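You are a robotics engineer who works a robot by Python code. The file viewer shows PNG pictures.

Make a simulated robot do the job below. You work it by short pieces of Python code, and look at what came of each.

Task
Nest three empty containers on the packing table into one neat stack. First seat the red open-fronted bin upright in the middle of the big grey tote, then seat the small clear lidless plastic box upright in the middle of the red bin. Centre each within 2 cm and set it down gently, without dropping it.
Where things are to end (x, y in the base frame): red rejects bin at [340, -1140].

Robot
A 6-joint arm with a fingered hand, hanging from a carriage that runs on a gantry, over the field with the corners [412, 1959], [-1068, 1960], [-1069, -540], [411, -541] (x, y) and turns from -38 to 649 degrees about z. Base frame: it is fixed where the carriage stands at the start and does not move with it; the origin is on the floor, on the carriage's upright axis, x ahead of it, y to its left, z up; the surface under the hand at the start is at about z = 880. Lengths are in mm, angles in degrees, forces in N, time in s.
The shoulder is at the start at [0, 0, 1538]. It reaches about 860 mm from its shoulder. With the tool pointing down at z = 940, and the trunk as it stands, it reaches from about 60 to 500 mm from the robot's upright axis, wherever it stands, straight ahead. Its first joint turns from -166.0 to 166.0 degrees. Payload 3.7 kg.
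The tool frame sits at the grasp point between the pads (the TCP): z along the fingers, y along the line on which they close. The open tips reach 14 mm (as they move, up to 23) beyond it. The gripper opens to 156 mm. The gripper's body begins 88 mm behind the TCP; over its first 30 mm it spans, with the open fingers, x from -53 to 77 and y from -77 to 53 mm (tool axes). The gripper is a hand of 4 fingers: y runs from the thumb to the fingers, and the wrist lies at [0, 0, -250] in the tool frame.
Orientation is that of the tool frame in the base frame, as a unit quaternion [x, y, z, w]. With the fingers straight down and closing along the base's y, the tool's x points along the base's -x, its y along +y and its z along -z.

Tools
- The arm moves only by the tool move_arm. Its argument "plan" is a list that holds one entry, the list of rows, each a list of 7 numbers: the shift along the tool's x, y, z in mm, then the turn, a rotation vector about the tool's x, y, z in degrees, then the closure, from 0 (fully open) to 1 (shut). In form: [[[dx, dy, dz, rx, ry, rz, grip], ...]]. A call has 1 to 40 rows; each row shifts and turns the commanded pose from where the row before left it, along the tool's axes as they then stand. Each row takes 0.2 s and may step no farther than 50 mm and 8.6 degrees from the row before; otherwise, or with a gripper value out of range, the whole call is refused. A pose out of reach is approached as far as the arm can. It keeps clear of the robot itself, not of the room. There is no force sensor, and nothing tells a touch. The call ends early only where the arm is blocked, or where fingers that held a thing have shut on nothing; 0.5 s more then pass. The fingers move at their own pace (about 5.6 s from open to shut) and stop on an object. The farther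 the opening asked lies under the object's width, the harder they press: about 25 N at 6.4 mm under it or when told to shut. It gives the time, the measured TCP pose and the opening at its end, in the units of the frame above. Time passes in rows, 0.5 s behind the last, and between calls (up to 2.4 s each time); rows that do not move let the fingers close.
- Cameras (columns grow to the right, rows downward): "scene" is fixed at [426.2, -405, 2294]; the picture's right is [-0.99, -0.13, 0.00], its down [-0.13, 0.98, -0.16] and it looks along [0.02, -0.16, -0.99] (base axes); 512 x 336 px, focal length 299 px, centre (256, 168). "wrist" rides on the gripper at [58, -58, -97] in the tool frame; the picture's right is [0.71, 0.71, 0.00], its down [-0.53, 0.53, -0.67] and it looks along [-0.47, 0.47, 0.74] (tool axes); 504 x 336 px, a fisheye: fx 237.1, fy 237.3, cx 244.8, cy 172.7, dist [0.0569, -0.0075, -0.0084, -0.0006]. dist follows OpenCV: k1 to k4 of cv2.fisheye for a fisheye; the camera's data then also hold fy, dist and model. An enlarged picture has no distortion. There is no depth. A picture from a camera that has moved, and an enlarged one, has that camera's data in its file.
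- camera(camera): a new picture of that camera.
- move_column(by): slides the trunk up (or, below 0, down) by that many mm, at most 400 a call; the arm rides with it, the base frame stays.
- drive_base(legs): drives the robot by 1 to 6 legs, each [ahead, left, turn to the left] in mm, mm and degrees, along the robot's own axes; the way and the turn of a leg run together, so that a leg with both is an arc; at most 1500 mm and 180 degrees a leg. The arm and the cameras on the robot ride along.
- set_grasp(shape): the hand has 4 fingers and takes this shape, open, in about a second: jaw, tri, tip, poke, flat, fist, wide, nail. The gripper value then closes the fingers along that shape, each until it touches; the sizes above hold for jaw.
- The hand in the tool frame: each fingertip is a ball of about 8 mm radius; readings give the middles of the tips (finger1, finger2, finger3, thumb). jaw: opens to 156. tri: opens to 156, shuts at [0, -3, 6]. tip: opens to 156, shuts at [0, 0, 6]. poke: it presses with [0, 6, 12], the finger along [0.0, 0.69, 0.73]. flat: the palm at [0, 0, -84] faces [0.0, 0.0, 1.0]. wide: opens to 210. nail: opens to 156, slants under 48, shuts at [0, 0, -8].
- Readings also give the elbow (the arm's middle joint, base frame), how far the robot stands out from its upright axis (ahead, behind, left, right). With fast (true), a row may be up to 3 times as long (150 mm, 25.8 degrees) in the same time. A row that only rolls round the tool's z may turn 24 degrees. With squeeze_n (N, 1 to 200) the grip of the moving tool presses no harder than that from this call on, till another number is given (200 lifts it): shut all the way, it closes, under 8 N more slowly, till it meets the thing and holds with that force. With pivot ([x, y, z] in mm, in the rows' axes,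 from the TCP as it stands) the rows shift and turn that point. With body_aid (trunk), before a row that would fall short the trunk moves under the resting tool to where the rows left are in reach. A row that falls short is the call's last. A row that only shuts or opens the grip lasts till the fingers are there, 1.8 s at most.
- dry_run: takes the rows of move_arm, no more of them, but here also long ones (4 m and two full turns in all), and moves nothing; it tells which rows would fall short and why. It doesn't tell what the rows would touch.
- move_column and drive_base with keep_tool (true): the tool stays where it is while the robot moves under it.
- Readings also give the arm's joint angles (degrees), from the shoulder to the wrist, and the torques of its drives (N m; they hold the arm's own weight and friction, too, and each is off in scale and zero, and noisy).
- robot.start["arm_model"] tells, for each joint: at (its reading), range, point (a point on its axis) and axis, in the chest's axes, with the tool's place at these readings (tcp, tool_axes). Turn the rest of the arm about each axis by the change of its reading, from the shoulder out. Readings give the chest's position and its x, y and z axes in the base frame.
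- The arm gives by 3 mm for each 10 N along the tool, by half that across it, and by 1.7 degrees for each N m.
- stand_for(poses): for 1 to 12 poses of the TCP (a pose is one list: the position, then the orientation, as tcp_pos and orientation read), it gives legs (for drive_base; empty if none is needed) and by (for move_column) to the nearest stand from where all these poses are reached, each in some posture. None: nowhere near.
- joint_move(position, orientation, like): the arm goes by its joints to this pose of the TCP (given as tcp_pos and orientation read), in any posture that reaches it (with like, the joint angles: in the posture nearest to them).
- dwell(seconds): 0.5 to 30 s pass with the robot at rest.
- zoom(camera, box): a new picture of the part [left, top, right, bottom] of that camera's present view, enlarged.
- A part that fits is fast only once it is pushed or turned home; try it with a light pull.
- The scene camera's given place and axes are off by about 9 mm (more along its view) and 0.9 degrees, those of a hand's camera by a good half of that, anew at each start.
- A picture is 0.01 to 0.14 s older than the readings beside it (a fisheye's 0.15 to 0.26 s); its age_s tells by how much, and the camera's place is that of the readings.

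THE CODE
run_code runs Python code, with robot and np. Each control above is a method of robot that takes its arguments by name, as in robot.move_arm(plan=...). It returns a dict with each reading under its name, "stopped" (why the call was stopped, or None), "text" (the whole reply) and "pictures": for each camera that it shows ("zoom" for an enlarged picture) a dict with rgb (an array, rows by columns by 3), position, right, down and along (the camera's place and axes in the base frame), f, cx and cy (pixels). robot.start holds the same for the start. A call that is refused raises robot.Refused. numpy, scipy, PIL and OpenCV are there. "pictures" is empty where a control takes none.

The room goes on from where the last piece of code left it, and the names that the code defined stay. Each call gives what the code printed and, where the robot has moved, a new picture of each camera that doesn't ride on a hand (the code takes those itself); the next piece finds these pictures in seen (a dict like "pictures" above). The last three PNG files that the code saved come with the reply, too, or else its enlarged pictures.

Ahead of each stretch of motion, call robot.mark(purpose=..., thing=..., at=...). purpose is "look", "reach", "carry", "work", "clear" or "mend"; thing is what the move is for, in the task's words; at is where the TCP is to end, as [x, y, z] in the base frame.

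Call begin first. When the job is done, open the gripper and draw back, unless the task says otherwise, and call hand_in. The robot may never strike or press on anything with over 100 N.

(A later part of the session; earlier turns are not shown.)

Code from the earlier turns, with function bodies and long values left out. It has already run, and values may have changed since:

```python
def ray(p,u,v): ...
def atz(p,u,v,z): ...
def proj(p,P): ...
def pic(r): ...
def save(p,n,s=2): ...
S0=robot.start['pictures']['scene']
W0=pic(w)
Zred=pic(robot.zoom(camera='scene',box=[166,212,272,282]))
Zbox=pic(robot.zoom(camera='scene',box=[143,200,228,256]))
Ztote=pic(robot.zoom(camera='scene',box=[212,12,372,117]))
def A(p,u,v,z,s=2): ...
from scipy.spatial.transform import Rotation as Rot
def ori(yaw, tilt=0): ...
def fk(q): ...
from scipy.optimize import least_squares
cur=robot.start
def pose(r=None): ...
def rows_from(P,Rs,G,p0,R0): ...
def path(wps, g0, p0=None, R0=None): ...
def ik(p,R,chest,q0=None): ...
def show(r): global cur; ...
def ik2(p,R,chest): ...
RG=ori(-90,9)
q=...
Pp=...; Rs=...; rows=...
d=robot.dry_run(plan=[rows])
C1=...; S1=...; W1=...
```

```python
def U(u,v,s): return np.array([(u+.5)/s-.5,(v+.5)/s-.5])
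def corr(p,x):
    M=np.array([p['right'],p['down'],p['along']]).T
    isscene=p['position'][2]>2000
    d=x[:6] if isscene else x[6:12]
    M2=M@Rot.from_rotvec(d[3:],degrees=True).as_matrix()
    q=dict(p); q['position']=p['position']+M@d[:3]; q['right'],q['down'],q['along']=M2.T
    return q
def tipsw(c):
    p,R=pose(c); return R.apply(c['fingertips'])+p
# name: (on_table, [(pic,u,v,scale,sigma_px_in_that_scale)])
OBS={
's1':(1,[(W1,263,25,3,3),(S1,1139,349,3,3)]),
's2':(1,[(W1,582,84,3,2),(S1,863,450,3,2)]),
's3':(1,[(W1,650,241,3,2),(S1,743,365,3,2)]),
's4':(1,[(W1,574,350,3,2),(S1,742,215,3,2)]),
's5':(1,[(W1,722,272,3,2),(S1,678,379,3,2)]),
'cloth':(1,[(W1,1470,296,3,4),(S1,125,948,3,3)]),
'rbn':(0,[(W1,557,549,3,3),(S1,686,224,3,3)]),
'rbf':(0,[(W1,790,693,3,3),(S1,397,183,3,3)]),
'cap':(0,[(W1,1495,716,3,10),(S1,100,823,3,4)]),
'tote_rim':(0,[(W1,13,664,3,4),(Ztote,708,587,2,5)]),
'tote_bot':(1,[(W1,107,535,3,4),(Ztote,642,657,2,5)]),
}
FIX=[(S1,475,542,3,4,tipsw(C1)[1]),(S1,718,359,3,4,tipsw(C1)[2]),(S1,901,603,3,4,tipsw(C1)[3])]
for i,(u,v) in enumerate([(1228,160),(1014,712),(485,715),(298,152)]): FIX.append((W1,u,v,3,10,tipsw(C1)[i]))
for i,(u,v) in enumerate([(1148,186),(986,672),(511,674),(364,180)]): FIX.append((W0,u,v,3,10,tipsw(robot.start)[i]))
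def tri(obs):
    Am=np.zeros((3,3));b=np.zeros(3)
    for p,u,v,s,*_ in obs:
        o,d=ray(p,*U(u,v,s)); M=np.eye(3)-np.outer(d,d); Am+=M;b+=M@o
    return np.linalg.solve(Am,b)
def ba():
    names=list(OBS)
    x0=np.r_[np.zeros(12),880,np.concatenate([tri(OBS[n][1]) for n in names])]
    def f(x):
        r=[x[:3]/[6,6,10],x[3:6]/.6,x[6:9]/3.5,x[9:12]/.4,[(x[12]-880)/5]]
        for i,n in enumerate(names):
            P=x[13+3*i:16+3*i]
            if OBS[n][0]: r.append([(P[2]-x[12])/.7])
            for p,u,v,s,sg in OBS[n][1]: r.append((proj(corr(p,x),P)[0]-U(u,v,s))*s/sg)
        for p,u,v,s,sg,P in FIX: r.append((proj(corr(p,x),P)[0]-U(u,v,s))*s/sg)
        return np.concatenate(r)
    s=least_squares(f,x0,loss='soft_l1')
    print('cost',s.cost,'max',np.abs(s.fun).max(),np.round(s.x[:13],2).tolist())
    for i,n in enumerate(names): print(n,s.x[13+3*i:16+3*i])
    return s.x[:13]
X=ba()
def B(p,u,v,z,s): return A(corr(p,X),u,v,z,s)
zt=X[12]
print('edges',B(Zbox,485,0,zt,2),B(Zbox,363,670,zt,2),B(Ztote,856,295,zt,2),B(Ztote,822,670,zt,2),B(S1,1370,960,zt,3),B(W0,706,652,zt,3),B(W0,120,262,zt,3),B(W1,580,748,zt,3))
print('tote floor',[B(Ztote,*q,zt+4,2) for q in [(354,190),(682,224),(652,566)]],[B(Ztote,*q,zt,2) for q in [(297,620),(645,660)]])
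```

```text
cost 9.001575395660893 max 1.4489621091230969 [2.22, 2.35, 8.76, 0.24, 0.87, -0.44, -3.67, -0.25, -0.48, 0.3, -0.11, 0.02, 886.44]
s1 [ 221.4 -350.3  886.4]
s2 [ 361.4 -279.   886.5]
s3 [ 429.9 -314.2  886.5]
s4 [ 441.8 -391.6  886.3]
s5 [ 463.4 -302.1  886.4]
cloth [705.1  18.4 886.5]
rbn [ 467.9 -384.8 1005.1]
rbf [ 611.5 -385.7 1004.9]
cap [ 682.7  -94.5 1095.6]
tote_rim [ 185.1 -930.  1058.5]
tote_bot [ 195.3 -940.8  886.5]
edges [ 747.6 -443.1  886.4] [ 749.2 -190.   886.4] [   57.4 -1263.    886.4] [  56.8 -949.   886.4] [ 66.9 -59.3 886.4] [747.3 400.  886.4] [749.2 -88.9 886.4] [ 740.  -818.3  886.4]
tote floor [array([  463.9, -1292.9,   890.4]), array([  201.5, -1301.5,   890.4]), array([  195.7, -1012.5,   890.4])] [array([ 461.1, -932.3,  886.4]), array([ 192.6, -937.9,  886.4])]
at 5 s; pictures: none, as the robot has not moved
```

```python
P=[B(Zred,*q,1005,2) for q in [(389,39),(720,86),(638,630),(300,580)]];print('red rim',P,np.mean(P,0))
print('ribs bottom',[B(W1,*q,zt,3) for q in [(636,361),(714,294),(809,216),(918,133),(990,88)]])
def atx(p,u,v,x,s):
    o,d=ray(corr(p,X),*U(u,v,s)); return o+d*(x-o[0])/d[0]
print('side pts',[atx(W1,*q,468,3) for q in [(582,508),(676,440),(802,346),(954,243),(1078,195),(1102,212),(1036,126),(990,88)]])
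print('front lip',[B(Zred,480,578,z,2) for z in (930,950,970)], 'floor front',B(Zred,362,524,zt+3,2),B(Zred,640,565,zt+3,2),'floor back',B(Zred,436,66,zt+3,2),'ledge',B(Zred,550,83,995,2))
for z in (930,940,950):
    P=[B(Zbox,*q,z,2) for q in [(530,128),(460,569),(368,340),(611,360)]]
    print('box rim',z,P,np.mean(P,0),'far rim from wrist',B(W1,1030,660,z,3))
print('box floor',[B(Zbox,*q,zt+2,2) for q in [(540,155),(490,525),(432,340),(597,350)]])
Z1=pic(robot.zoom(camera='wrist',box=[170,20,430,240]));save(Z1,'a',3)
```

```text
red rim [array([ 612.9, -386.4, 1005. ]), array([ 465.9, -385.8, 1005. ]), array([ 467.9, -155.3, 1005. ]), array([ 613.6, -156.5, 1005. ])] [ 540.1 -271.  1005. ]
ribs bottom [array([ 468.3, -371.7,  886.4]), array([ 468.6, -313.4,  886.4]), array([ 468.9, -254. ,  886.4]), array([ 469.6, -195.4,  886.4]), array([ 472.4, -161.3,  886.4])]
side pts [array([ 468. , -373. ,  989.2]), array([ 468. , -312.3,  991.7]), array([ 468. , -252.2,  990.9]), array([ 468. , -195. ,  993.3]), array([ 468. , -159.5, 1010.1]), array([ 468. , -157.1, 1023.4]), array([ 468. , -157.1,  957.6]), array([ 468. , -161.3,  900.3])]
front lip [array([ 544.5, -153.5,  930. ]), array([ 542.7, -157.2,  950. ]), array([ 540.9, -160.9,  970. ])] floor front [ 606.3 -162.6  889.4] [ 475.2 -161.6  889.4] floor back [ 605.7 -375.2  889.4] ledge [ 540.9 -376.9  995. ]
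box rim 930 [array([ 712.7, -397.3,  930. ]), array([ 710.5, -236.5,  930. ]), array([ 758.4, -312.9,  930. ]), array([ 668.6, -317.7,  930. ])] [ 712.5 -316.1  930. ] far rim from wrist [ 776.3 -324.   930. ]
box rim 940 [array([ 710.5, -397.4,  940. ]), array([ 708.4, -237.8,  940. ]), array([ 755.9, -313.6,  940. ]), array([ 666.7, -318.4,  940. ])] [ 710.4 -316.8  940. ] far rim from wrist [ 760.3 -317.5  940. ]
box rim 950 [array([ 708.4, -397.4,  950. ]), array([ 706.2, -239. ,  950. ]), array([ 753.5, -314.3,  950. ]), array([ 664.9, -319. ,  950. ])] [ 708.3 -317.4  950. ] far rim from wrist [ 744.3 -311.   950. ]
box floor [array([ 716. , -387.5,  888.4]), array([ 710.9, -248.8,  888.4]), array([ 744.6, -313.3,  888.4]), array([ 682. , -318. ,  888.4])]
at 5 s; pictures: a.png
```

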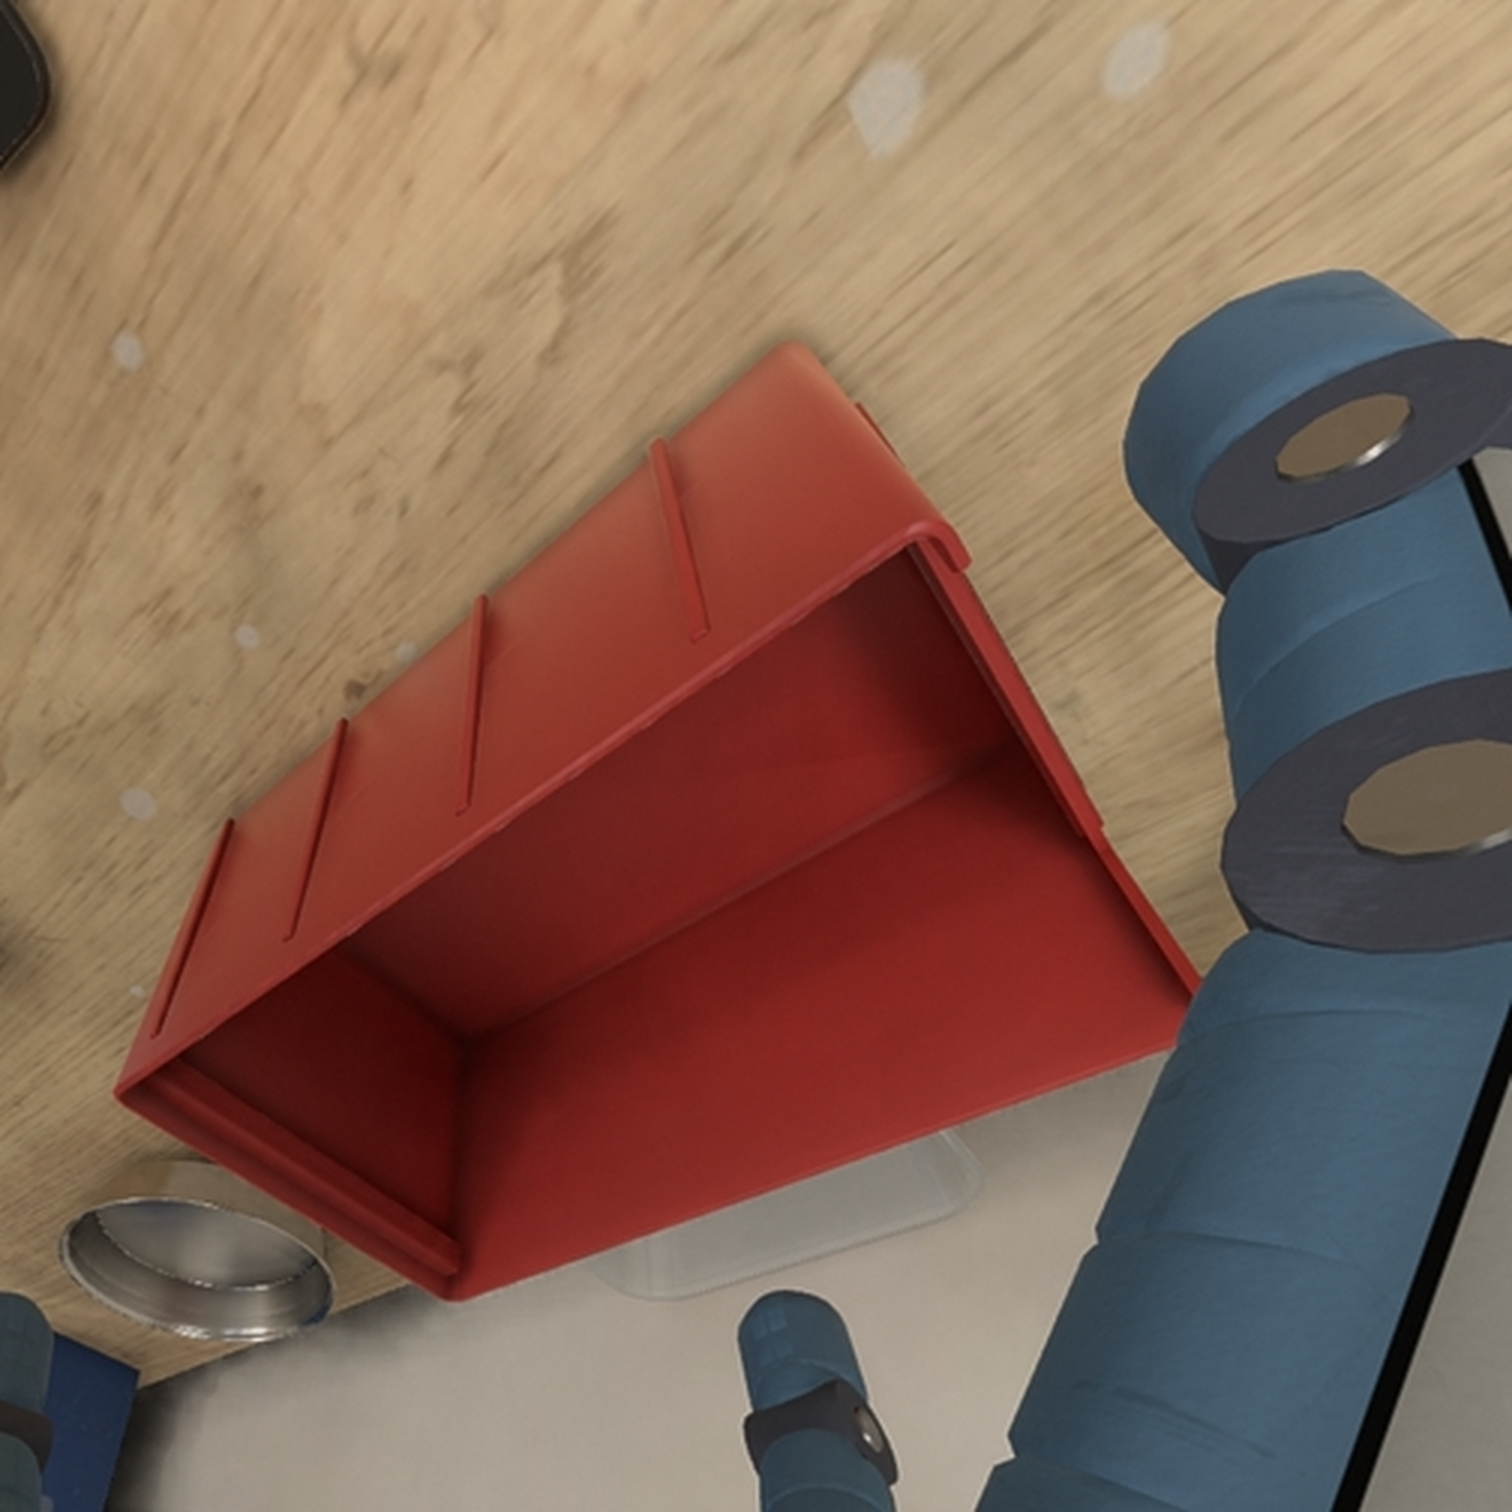

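```python
robot.mark(purpose='reach',thing='red open-fronted bin',at=[540,-273,976])
show(robot.drive_base(legs=[[99,-38,0]]))
C2=cur;W2=pic(robot.camera(camera='wrist'));save(W2,'a',3)
S2=pic(robot.zoom(camera='scene',box=[160,195,340,313]));save(S2,'b',3)
```

```text
stopped None
t 6.0
tcp_pos [538.8, -272.5, 1092.5]
orientation [0.705, 0.705, -0.055, 0.055]
gripper_width 180.7
fingertips [[98.3, -0.3, -1.5], [0.4, 98.4, -0.7], [-97.6, 0.5, -1.0], [-0.4, -98.0, -0.4]]
joint angles [27.7, 35.6, 0.0, 74.5, -26.9, -107.7, -2.3]
joint torques [-0.25, 14.87, -0.42, 6.6, -0.02, -0.08, -0.1]
robot x, y, heading [97.3, -37.2, -0.1]
chest position [97.7, -37.9, 1537.7]
at 6 s; pictures: scene, a.png, b.png
```

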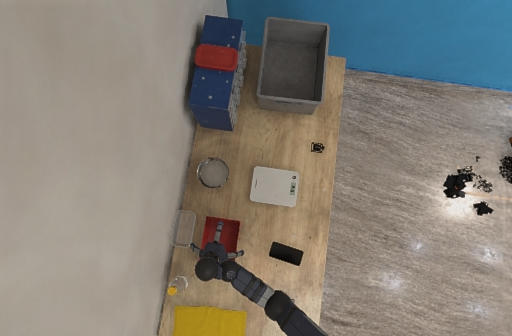

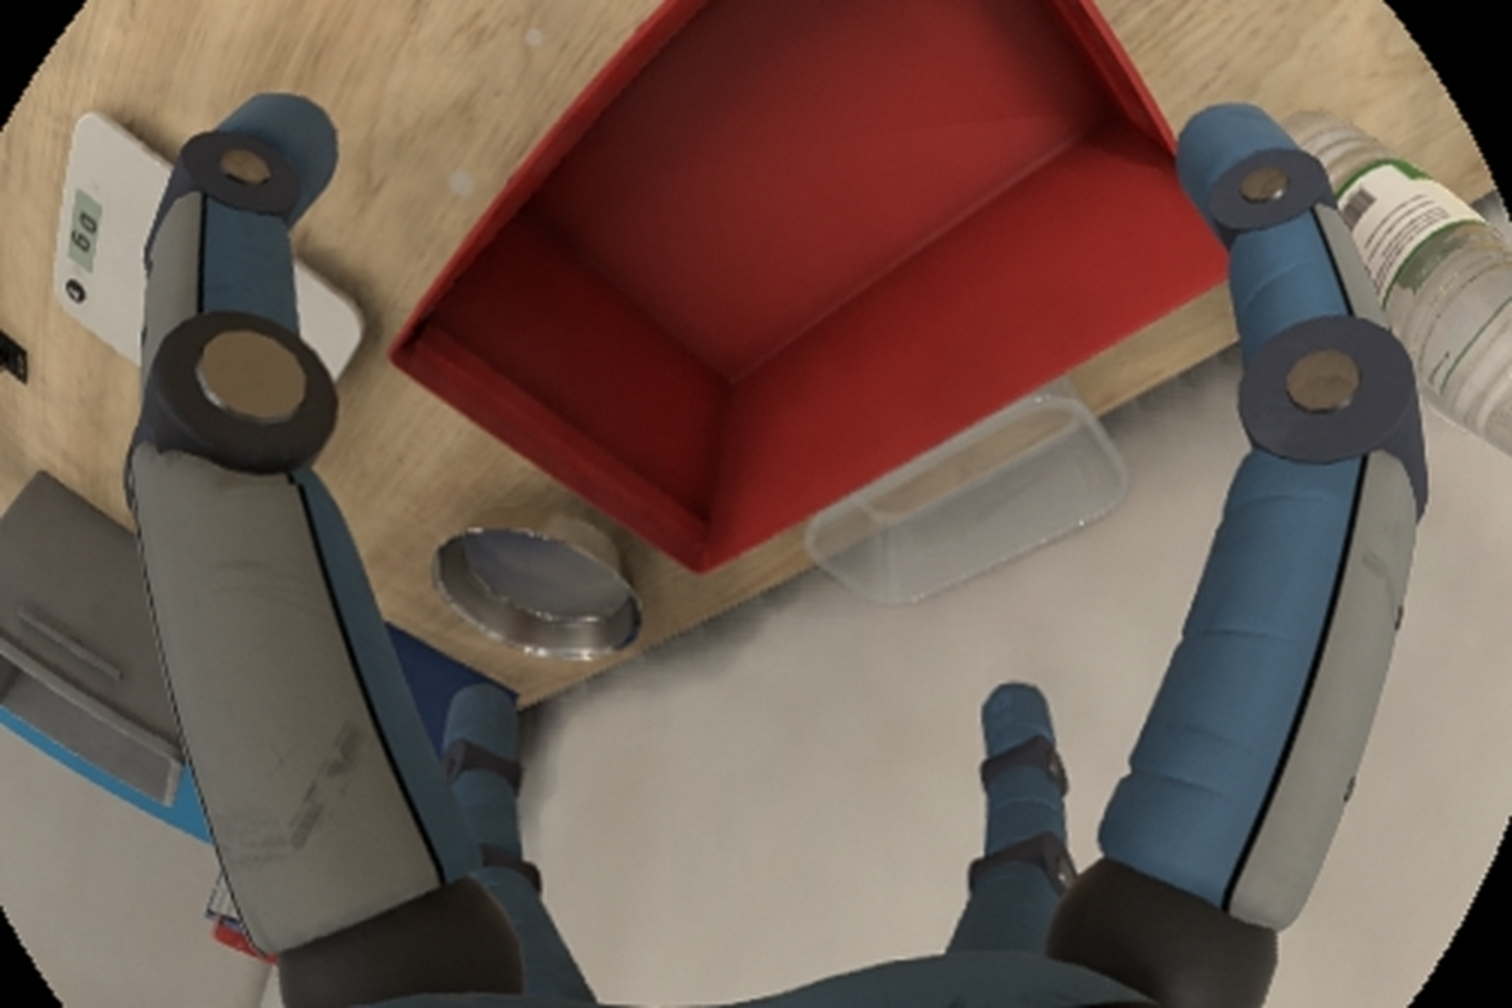

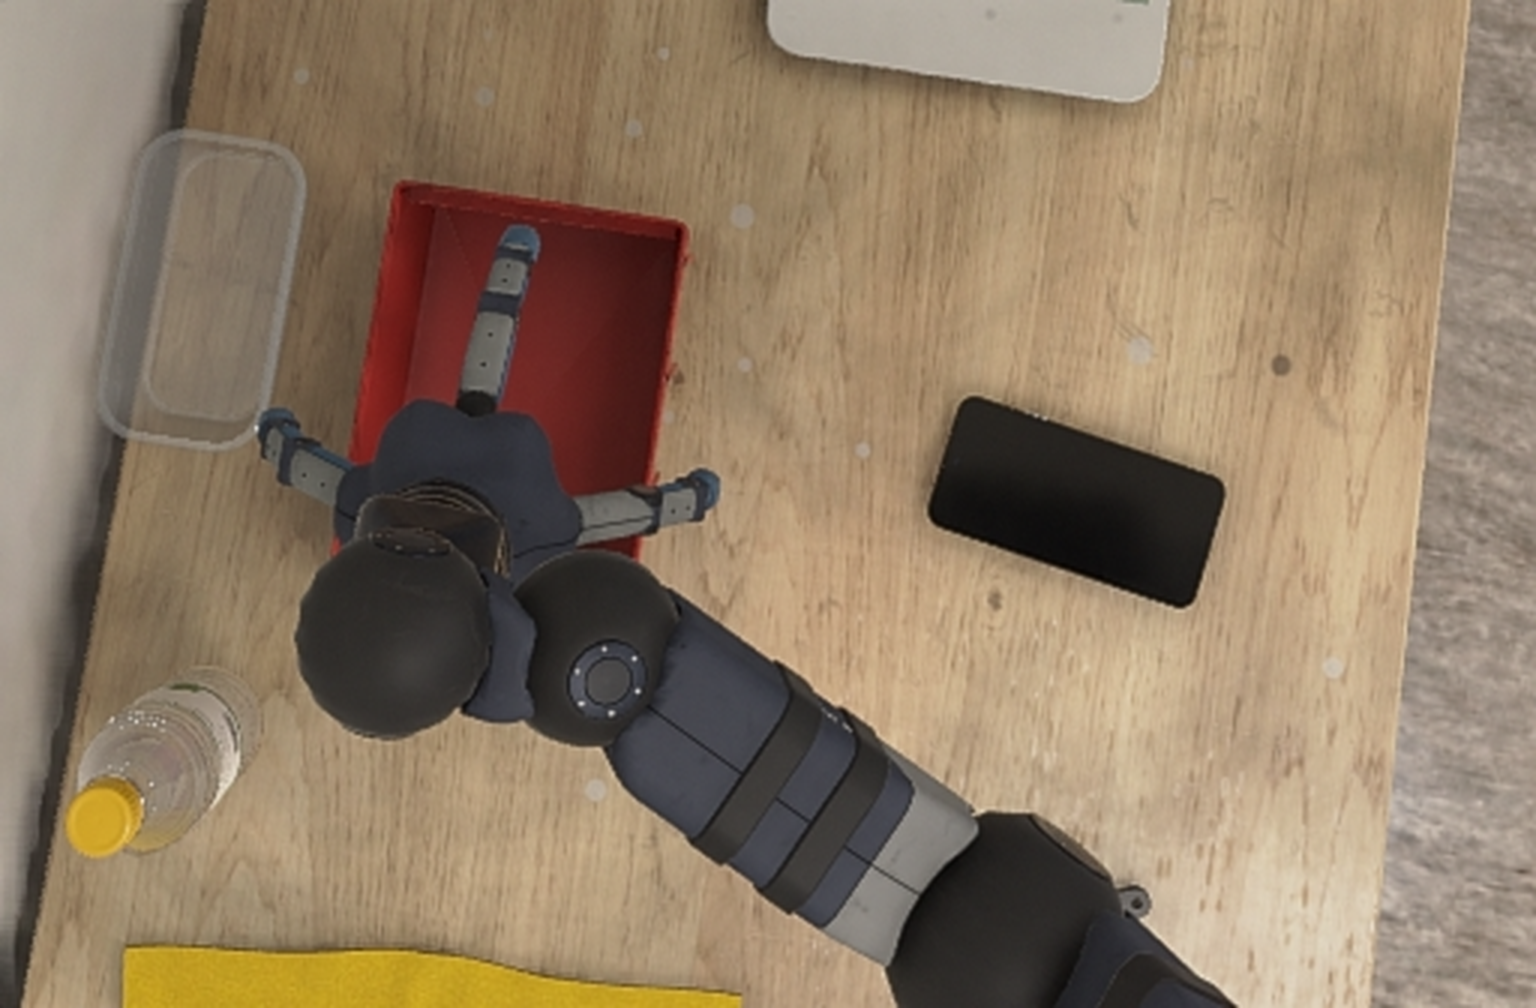

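```python
OBS['s3'][1].append((W2,534,38,3,2));OBS['s4'][1].append((W2,461,184,3,2))
OBS['rbn'][1].append((W2,390,356,3,3));OBS['rbf'][1].append((W2,702,573,3,3));OBS['tote_bot'][1].append((W2,41,470,3,4))
OBS['floorbf']=(0,[(W2,733,382,3,4),(W1,803,512,3,5)])
OBS['cab']=(1,[(W2,521,695,3,4),(W1,577,738,3,4),(S0,604,380,3,4)])
FIX+= [(S2,278,427,3,4,tipsw(C2)[1]),(S2,520,243,3,4,tipsw(C2)[2]),(S2,701,487,3,4,tipsw(C2)[3])]
X=ba();zt=X[12]
P=[B(Zred,*q,1005,2) for q in [(389,39),(720,86),(638,630),(300,580)]];print('red rim',P,np.mean(P,0))
show(robot.move_column(by=-82))
C3=cur;W3=pic(robot.camera(camera='wrist'));save(W3,'a',3)
S3=pic(robot.zoom(camera='scene',box=[160,195,340,313]));save(S3,'b',3)
```

```text
cost 13.809487183017616 max 1.7683507600248092 [3.29, 3.39, -3.68, 0.48, 0.81, -0.43, -3.42, -0.49, -0.89, 0.23, -0.18, 0.16, 883.08]
s1 [ 219.8 -352.   883. ]
s2 [ 361.4 -280.1  883.1]
s3 [ 430.8 -316.6  883.1]
s4 [ 443.  -394.7  883. ]
s5 [ 464.6 -303.7  883. ]
cloth [708.8  20.  883.2]
rbn [ 468.6 -387.1 1003.9]
rbf [ 613.9 -388.  1004. ]
cap [ 685.6  -93.5 1095.7]
tote_rim [ 181.9 -938.7 1056.7]
tote_bot [ 193.9 -951.   883.1]
floorbf [ 610.7 -386.   881.4]
cab [ 730.4 -812.2  883.1]
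red rim [array([ 615.3, -388.5, 1005. ]), array([ 466.9, -387.9, 1005. ]), array([ 468.8, -155.4, 1005. ]), array([ 615.8, -156.6, 1005. ])] [ 541.7 -272.1 1005. ]
stopped None
t 7.5
tcp_pos [540.0, -270.2, 1009.8]
orientation [0.705, 0.705, -0.055, 0.056]
gripper_width 180.7
fingertips [[98.3, -0.3, -1.5], [0.4, 98.4, -0.7], [-97.6, 0.5, -1.0], [-0.4, -98.0, -0.4]]
joint angles [27.7, 35.5, 0.0, 74.6, -26.8, -107.7, -2.4]
joint torques [0.6, 14.93, -0.32, 5.62, 0.0, -0.07, 0.02]
robot x, y, heading [97.6, -37.4, -0.1]
chest position [97.7, -38.4, 1456.5]
at 8 s; pictures: scene, a.png, b.png
```

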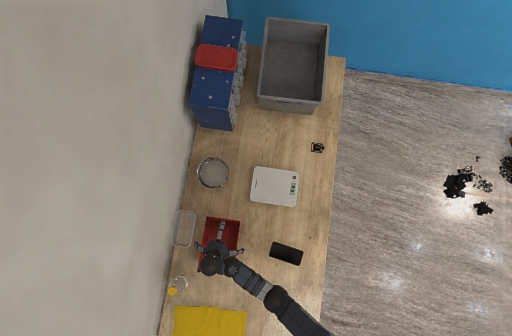

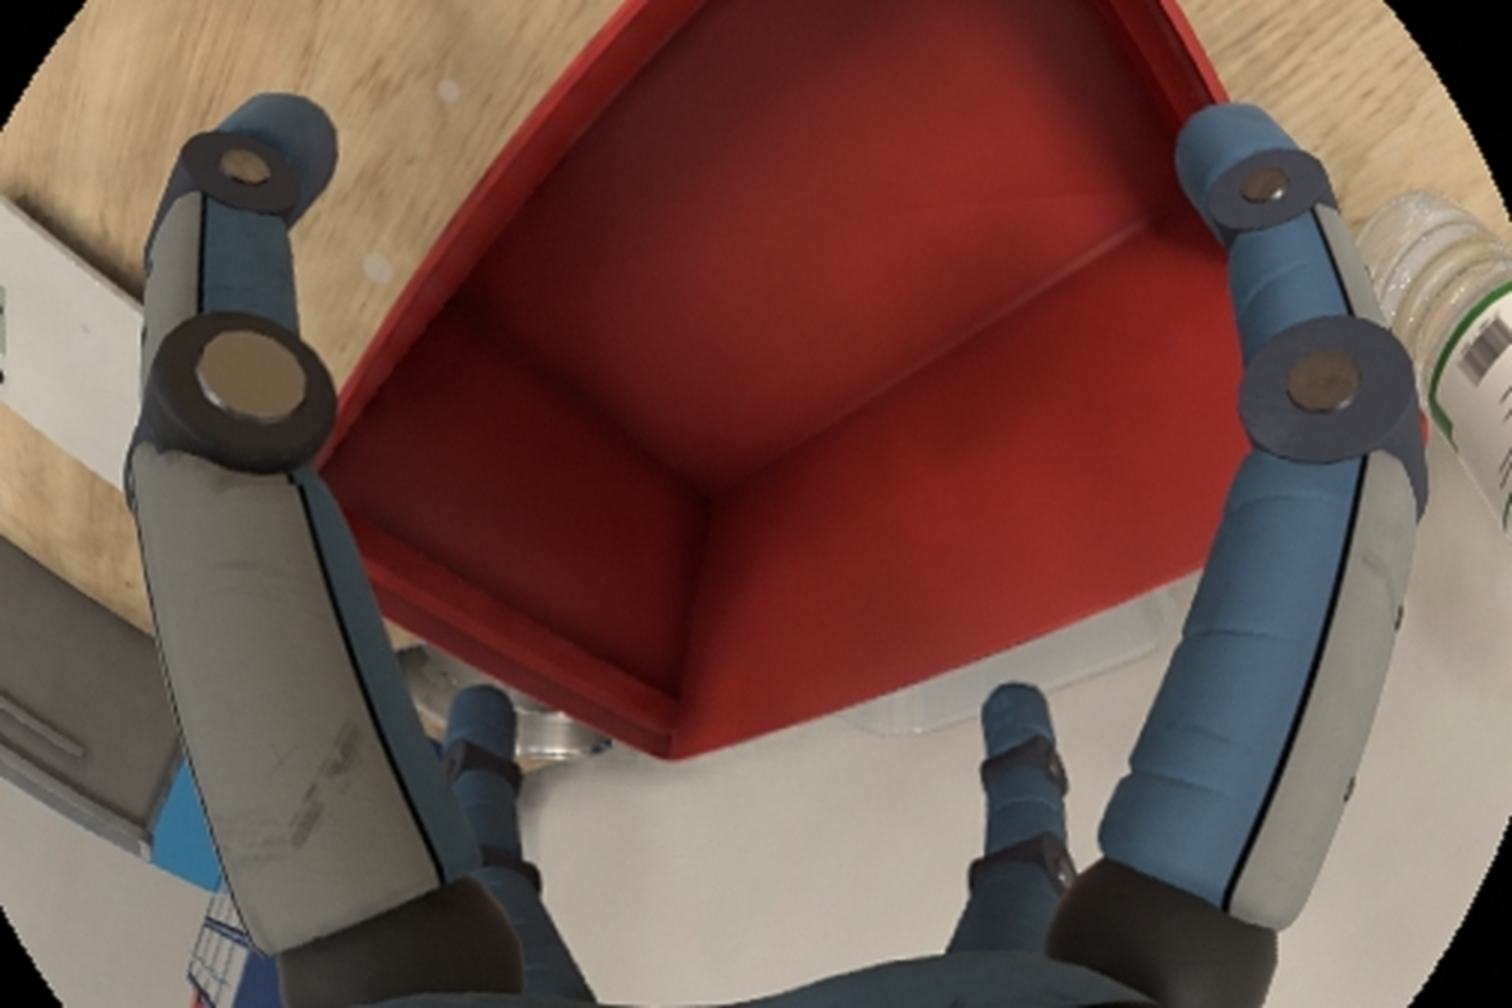

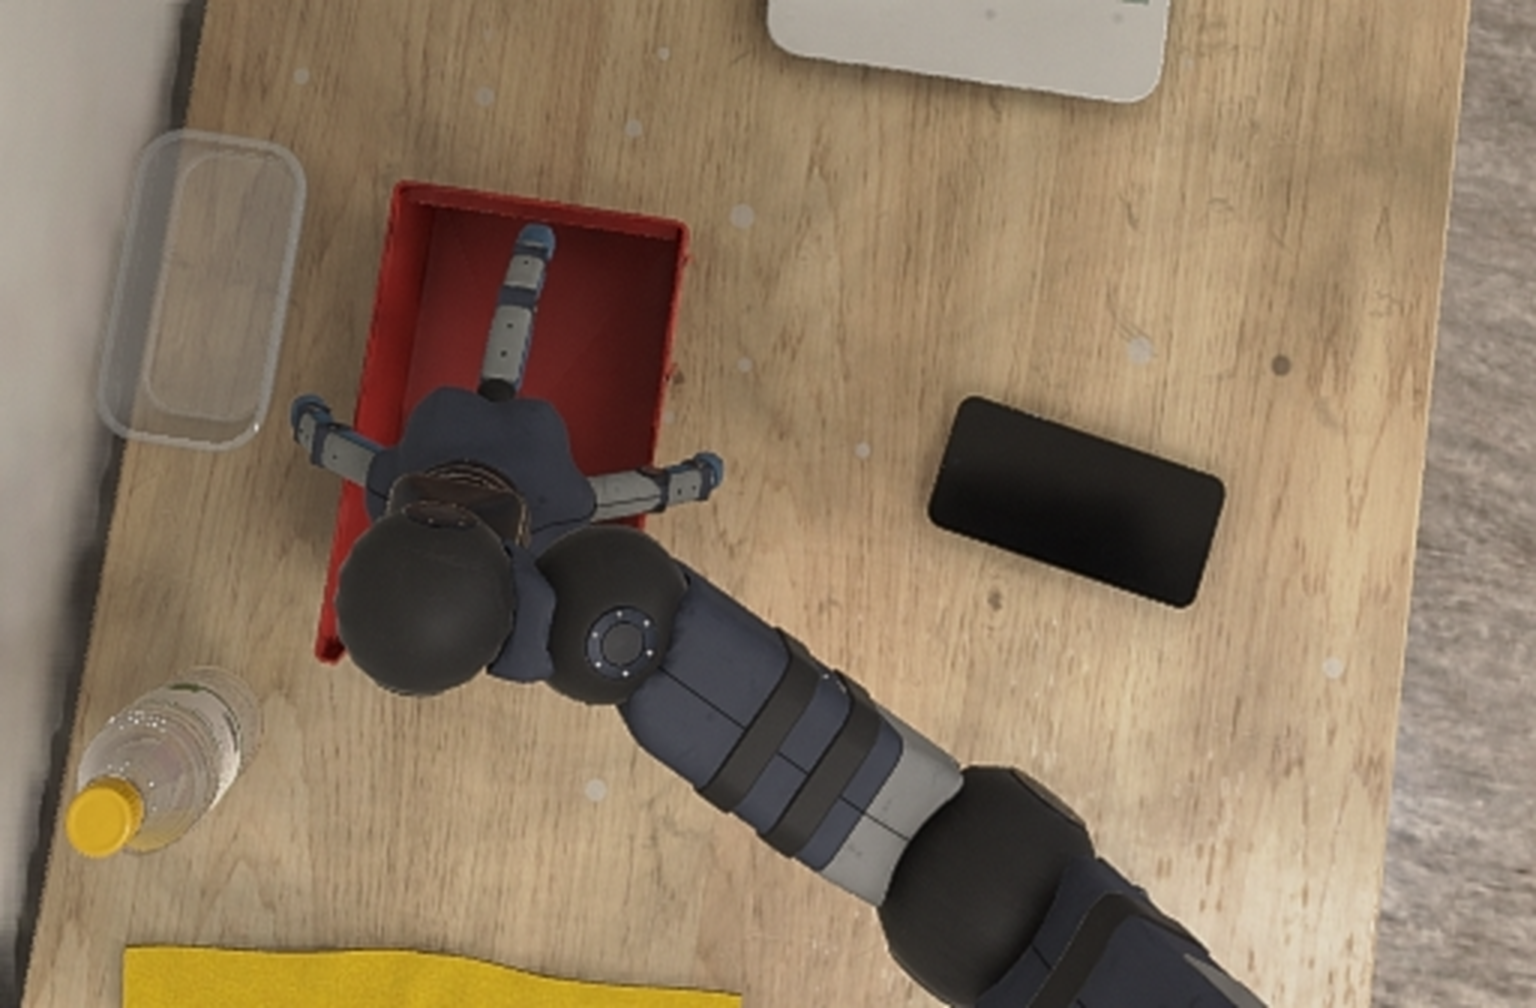

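```python
rows,Pp,Rs=path([(5,[541,-274,980],RG,0.22)],0.19)
rows+=[[0,0,0,0,0,0,0.38]]
d=robot.dry_run(plan=[rows]);print(d['text'])
if 'every row' in d['text']:
    show(robot.move_arm(plan=[rows]))
    C4=cur;W4=pic(robot.camera(camera='wrist'));save(W4,'a',3)
    S4=pic(robot.zoom(camera='scene',box=[160,195,340,313]));save(S4,'b',3)
```

```text
every row is in reach
fingertips at the last pose, as now bent (base frame): [[540.0, -178.0, 965.0], [638.0, -275.0, 980.0], [540.0, -372.0, 995.0], [442.0, -275.0, 980.0]]
stopped None
t 9.5
tcp_pos [542.6, -276.9, 981.1]
orientation [0.705, 0.705, -0.052, 0.06]
gripper_width 107.4
fingertips [[38.0, 0.1, 9.0], [-0.1, 80.4, 5.0], [-38.5, -0.5, 9.2], [-0.4, -81.5, 4.4]]
joint angles [30.2, 37.2, 0.0, 65.9, -43.6, -100.9, 12.4]
joint torques [-0.18, 12.53, -0.28, 3.83, 0.06, 0.36, -0.07]
robot x, y, heading [97.6, -37.4, -0.1]
chest position [97.7, -38.4, 1456.5]
at 10 s; pictures: scene, a.png, b.png
```

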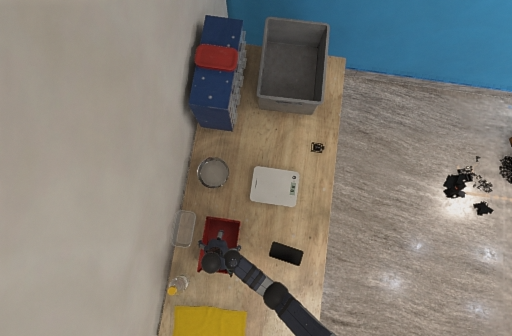

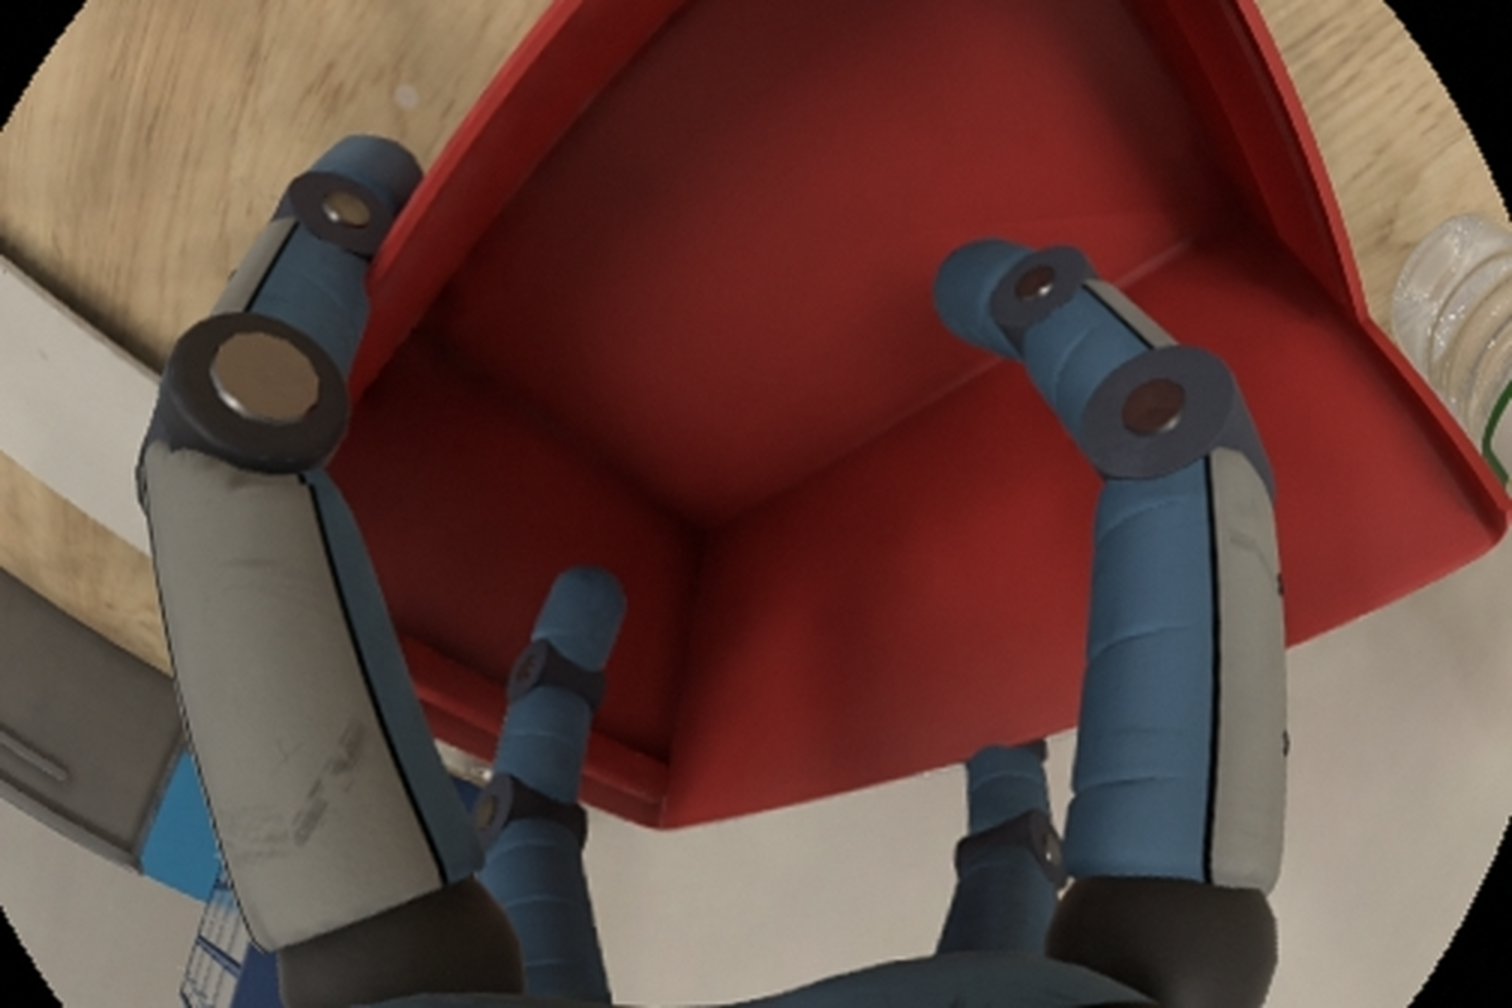

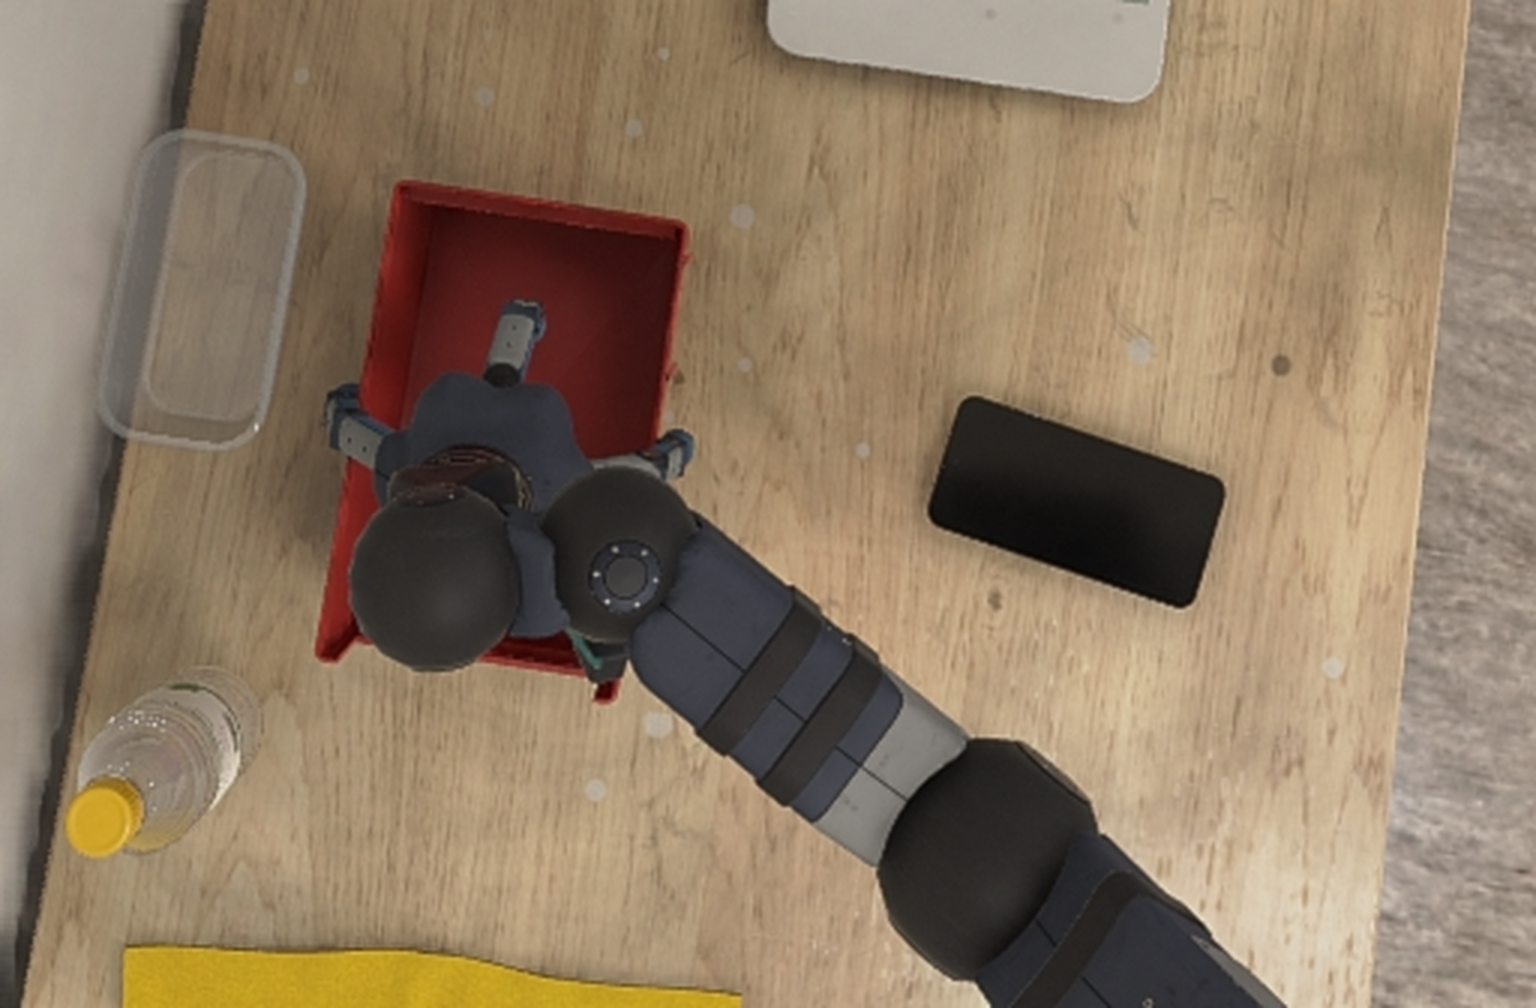

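```python
robot.mark(purpose='carry',thing='red open-fronted bin',at=[332,-1135,984])
show(robot.move_column(by=120))
C5=cur;W5=pic(robot.camera(camera='wrist'));save(W5,'a',3)
S5=pic(robot.zoom(camera='scene',box=[160,195,340,313]));save(S5,'b',3)
print('tote floor',[B(Ztote,*q,zt+4,2) for q in [(354,190),(682,224),(652,566)]],[B(Ztote,*q,zt,2) for q in [(297,620),(645,660)]])
P=[B(Ztote,*q,1057,2) for q in [(345,28),(756,73),(712,595),(284,545)]];print(P,np.mean(P,0))
```

```text
stopped None
t 11.5
tcp_pos [540.3, -274.7, 1101.3]
orientation [0.705, 0.705, -0.055, 0.056]
gripper_width 133.4
fingertips [[66.7, 0.6, 8.8], [0.2, 84.5, 4.0], [-67.3, -0.1, 9.8], [0.0, -84.1, 4.7]]
joint angles [30.2, 37.4, 0.0, 65.3, -43.9, -101.2, 12.8]
joint torques [-1.01, 17.88, -0.79, 7.47, 0.04, -0.26, -0.05]
robot x, y, heading [97.6, -37.4, -0.1]
chest position [99.1, -37.1, 1576.3]
tote floor [array([  465.3, -1307.9,   887.1]), array([  199.4, -1316.3,   887.1]), array([  193.7, -1023. ,   887.1])] [array([ 462.4, -941.7,  883.1]), array([ 190.6, -947.3,  883.1])]
[array([  483. , -1324.5,  1057. ]), array([  185.1, -1331.9,  1057. ]), array([ 178.3, -933. , 1057. ]), array([ 473.5, -927.6, 1057. ])] [  330.  -1129.3  1057. ]
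at 12 s; pictures: scene, a.png, b.png
```

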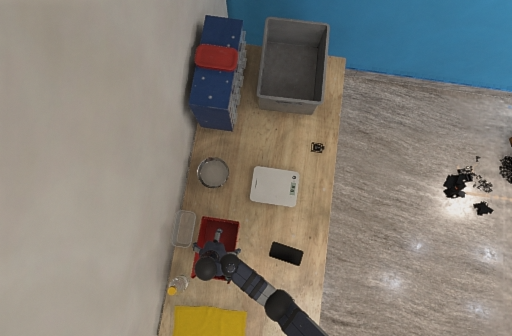

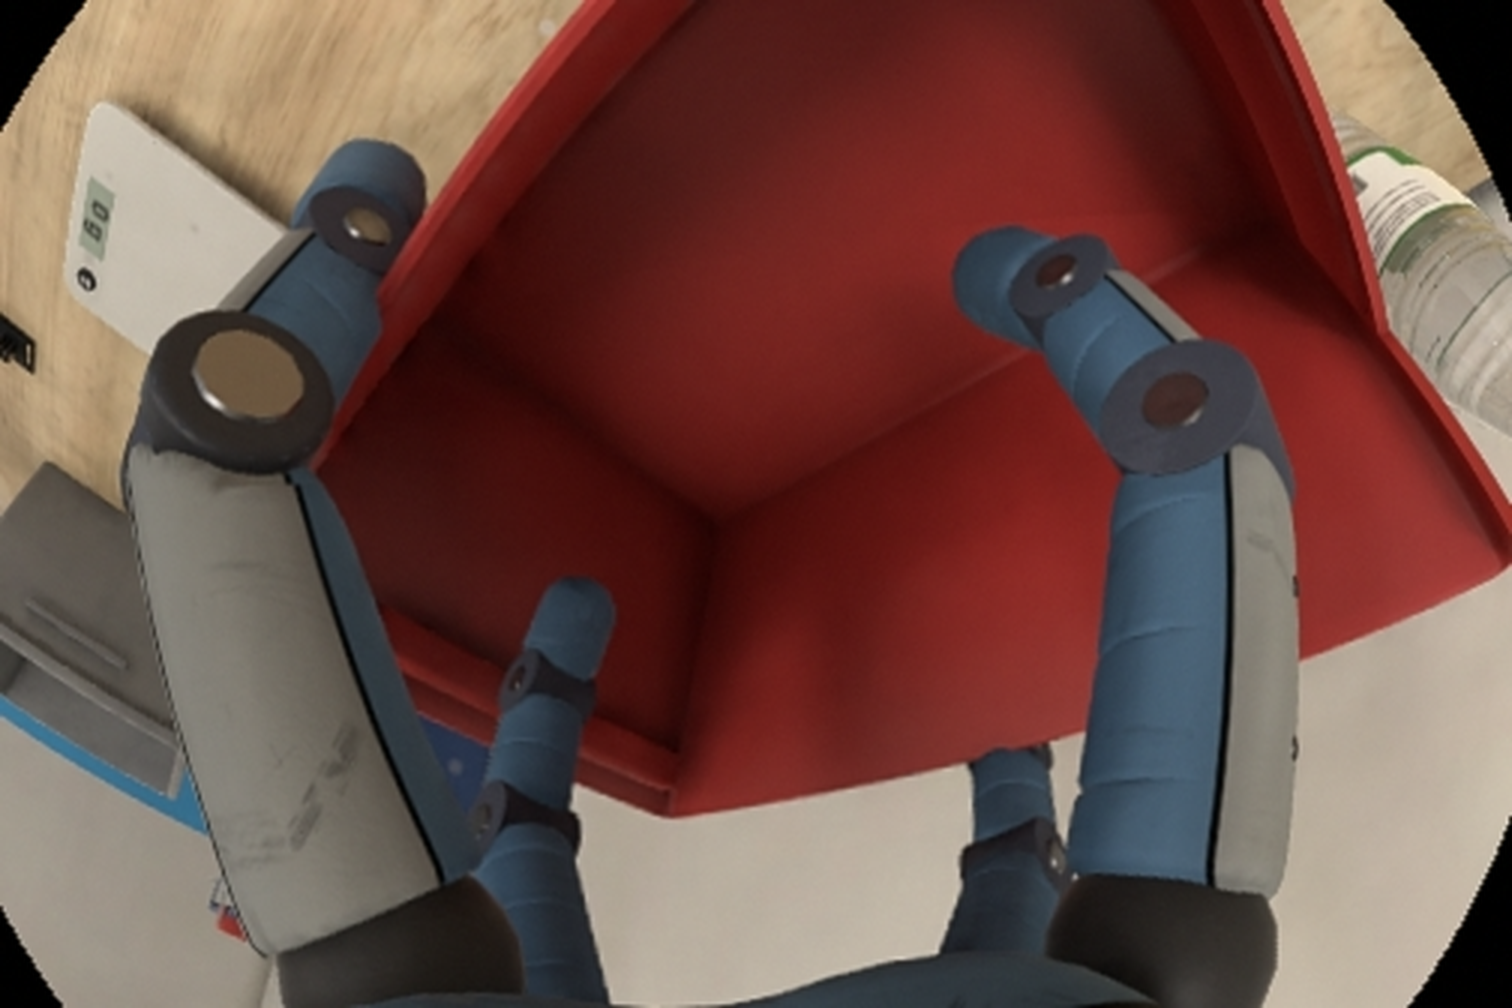

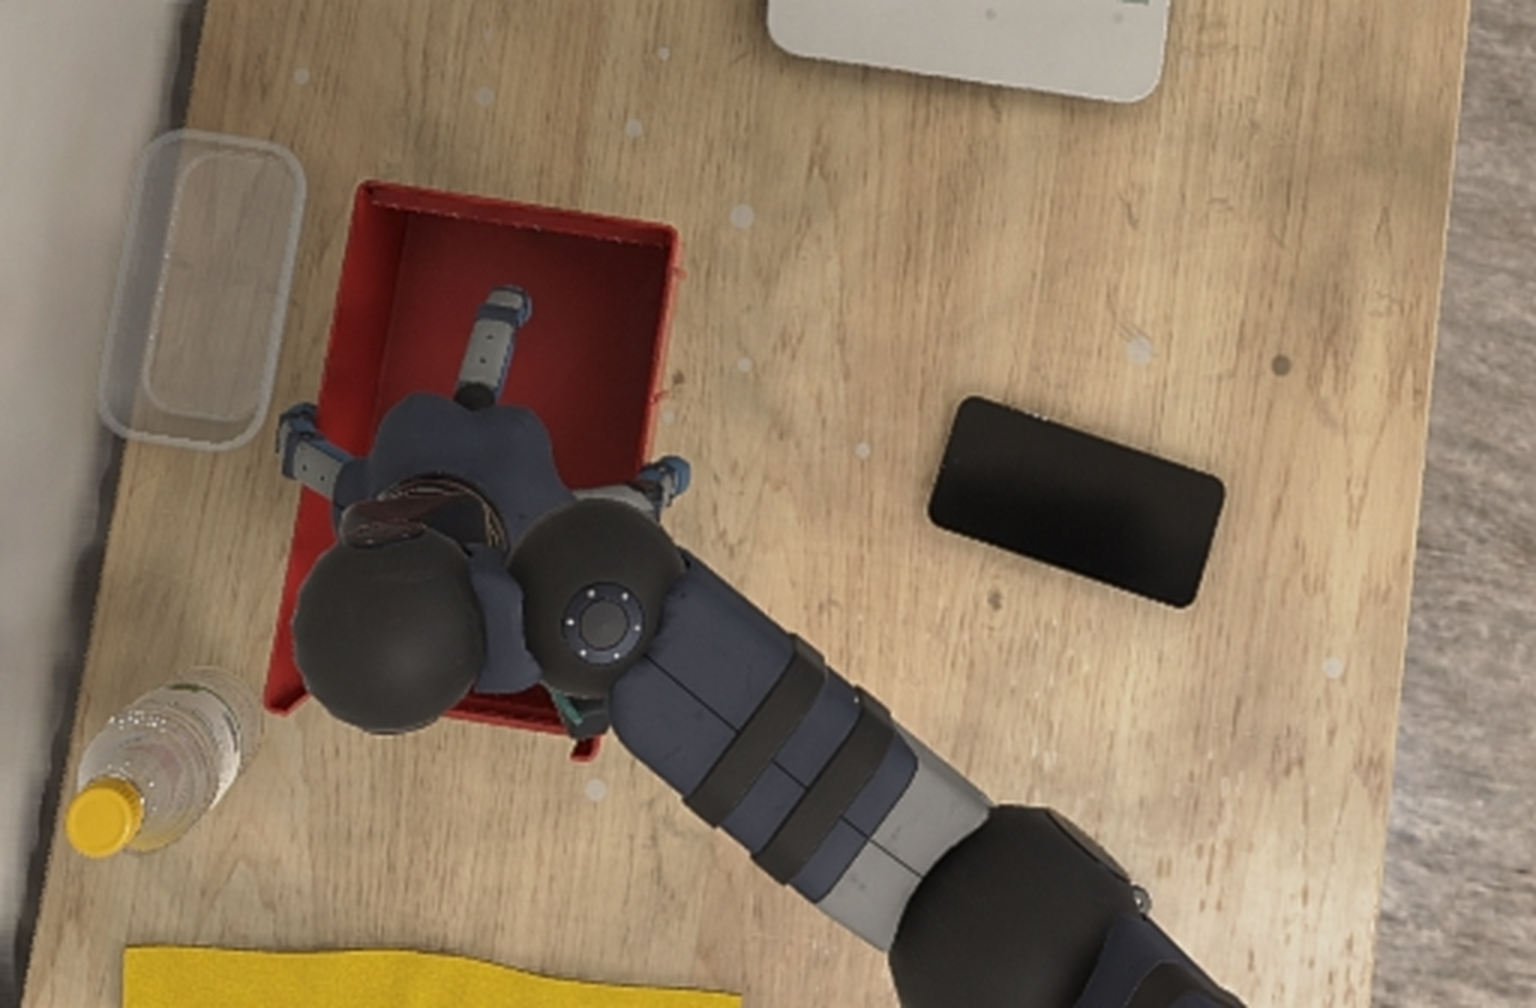

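```python
def ori2(yaw,tilt,dyaw=0): return Rot.from_euler('z',dyaw,degrees=True)*ori(yaw,tilt)
RP=ori2(-90,9,1.4)
ch=np.array(cur['chest position'])
rows,Pp,Rs=path([(8,[400,-480,1150],ori2(-90,9,.7),0.38),(8,[ch[0]+115,ch[1]-590,1192],RP,0.38)],0.38)
print(np.abs(rows).max(0))
print(robot.dry_run(plan=[rows])['text'])
q=None
for p,R in list(zip(Pp,Rs))[::3]:
    q,e=ik(p,R,ch,q); print(p,q,round(e,2))
print(ik(Pp[-1]+[0,-8,-25],RP,ch,q))
```

```text
[34.7 31.1  3.1  0.   0.   0.1  0.4]
every row is in reach
fingertips at the last pose, as now bent (base frame): [[213.0, -563.0, 1171.0], [300.0, -626.0, 1187.0], [216.0, -696.0, 1192.0], [131.0, -631.0, 1186.0]]
[ 536.5 -281.2 1102.8] [  30.8   36.7   -0.    67.   -40.7 -101.8    9. ] 0.0
[ 490.1 -355.9 1120. ] [  39.8   35.3    0.    73.1  -28.9 -104.3  -12.3] 0.0
[ 421.3 -454.8 1143.6] [  52.9   38.8   -0.    71.5  -22.5 -104.   -31.9] 0.0
[ 348.5 -527.1 1162.9] [  63.6   42.8   -0.    67.6  -17.5 -102.9  -47.6] 0.0
[ 258.9 -595.6 1182.7] [ 74.8  49.6  -0.   58.2 -13.6 -99.3 -62.8] 0.0
[ 214.1 -627.1 1192. ] [ 80.2  55.1   0.   48.7 -15.  -95.  -66.8] 0.0
(array([  75.5,   58.8,   -0. ,   35.4,   23.9,  -85. , -100.9]), np.float64(3.7533901188849783e-13))
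at 12 s; pictures: scene
```

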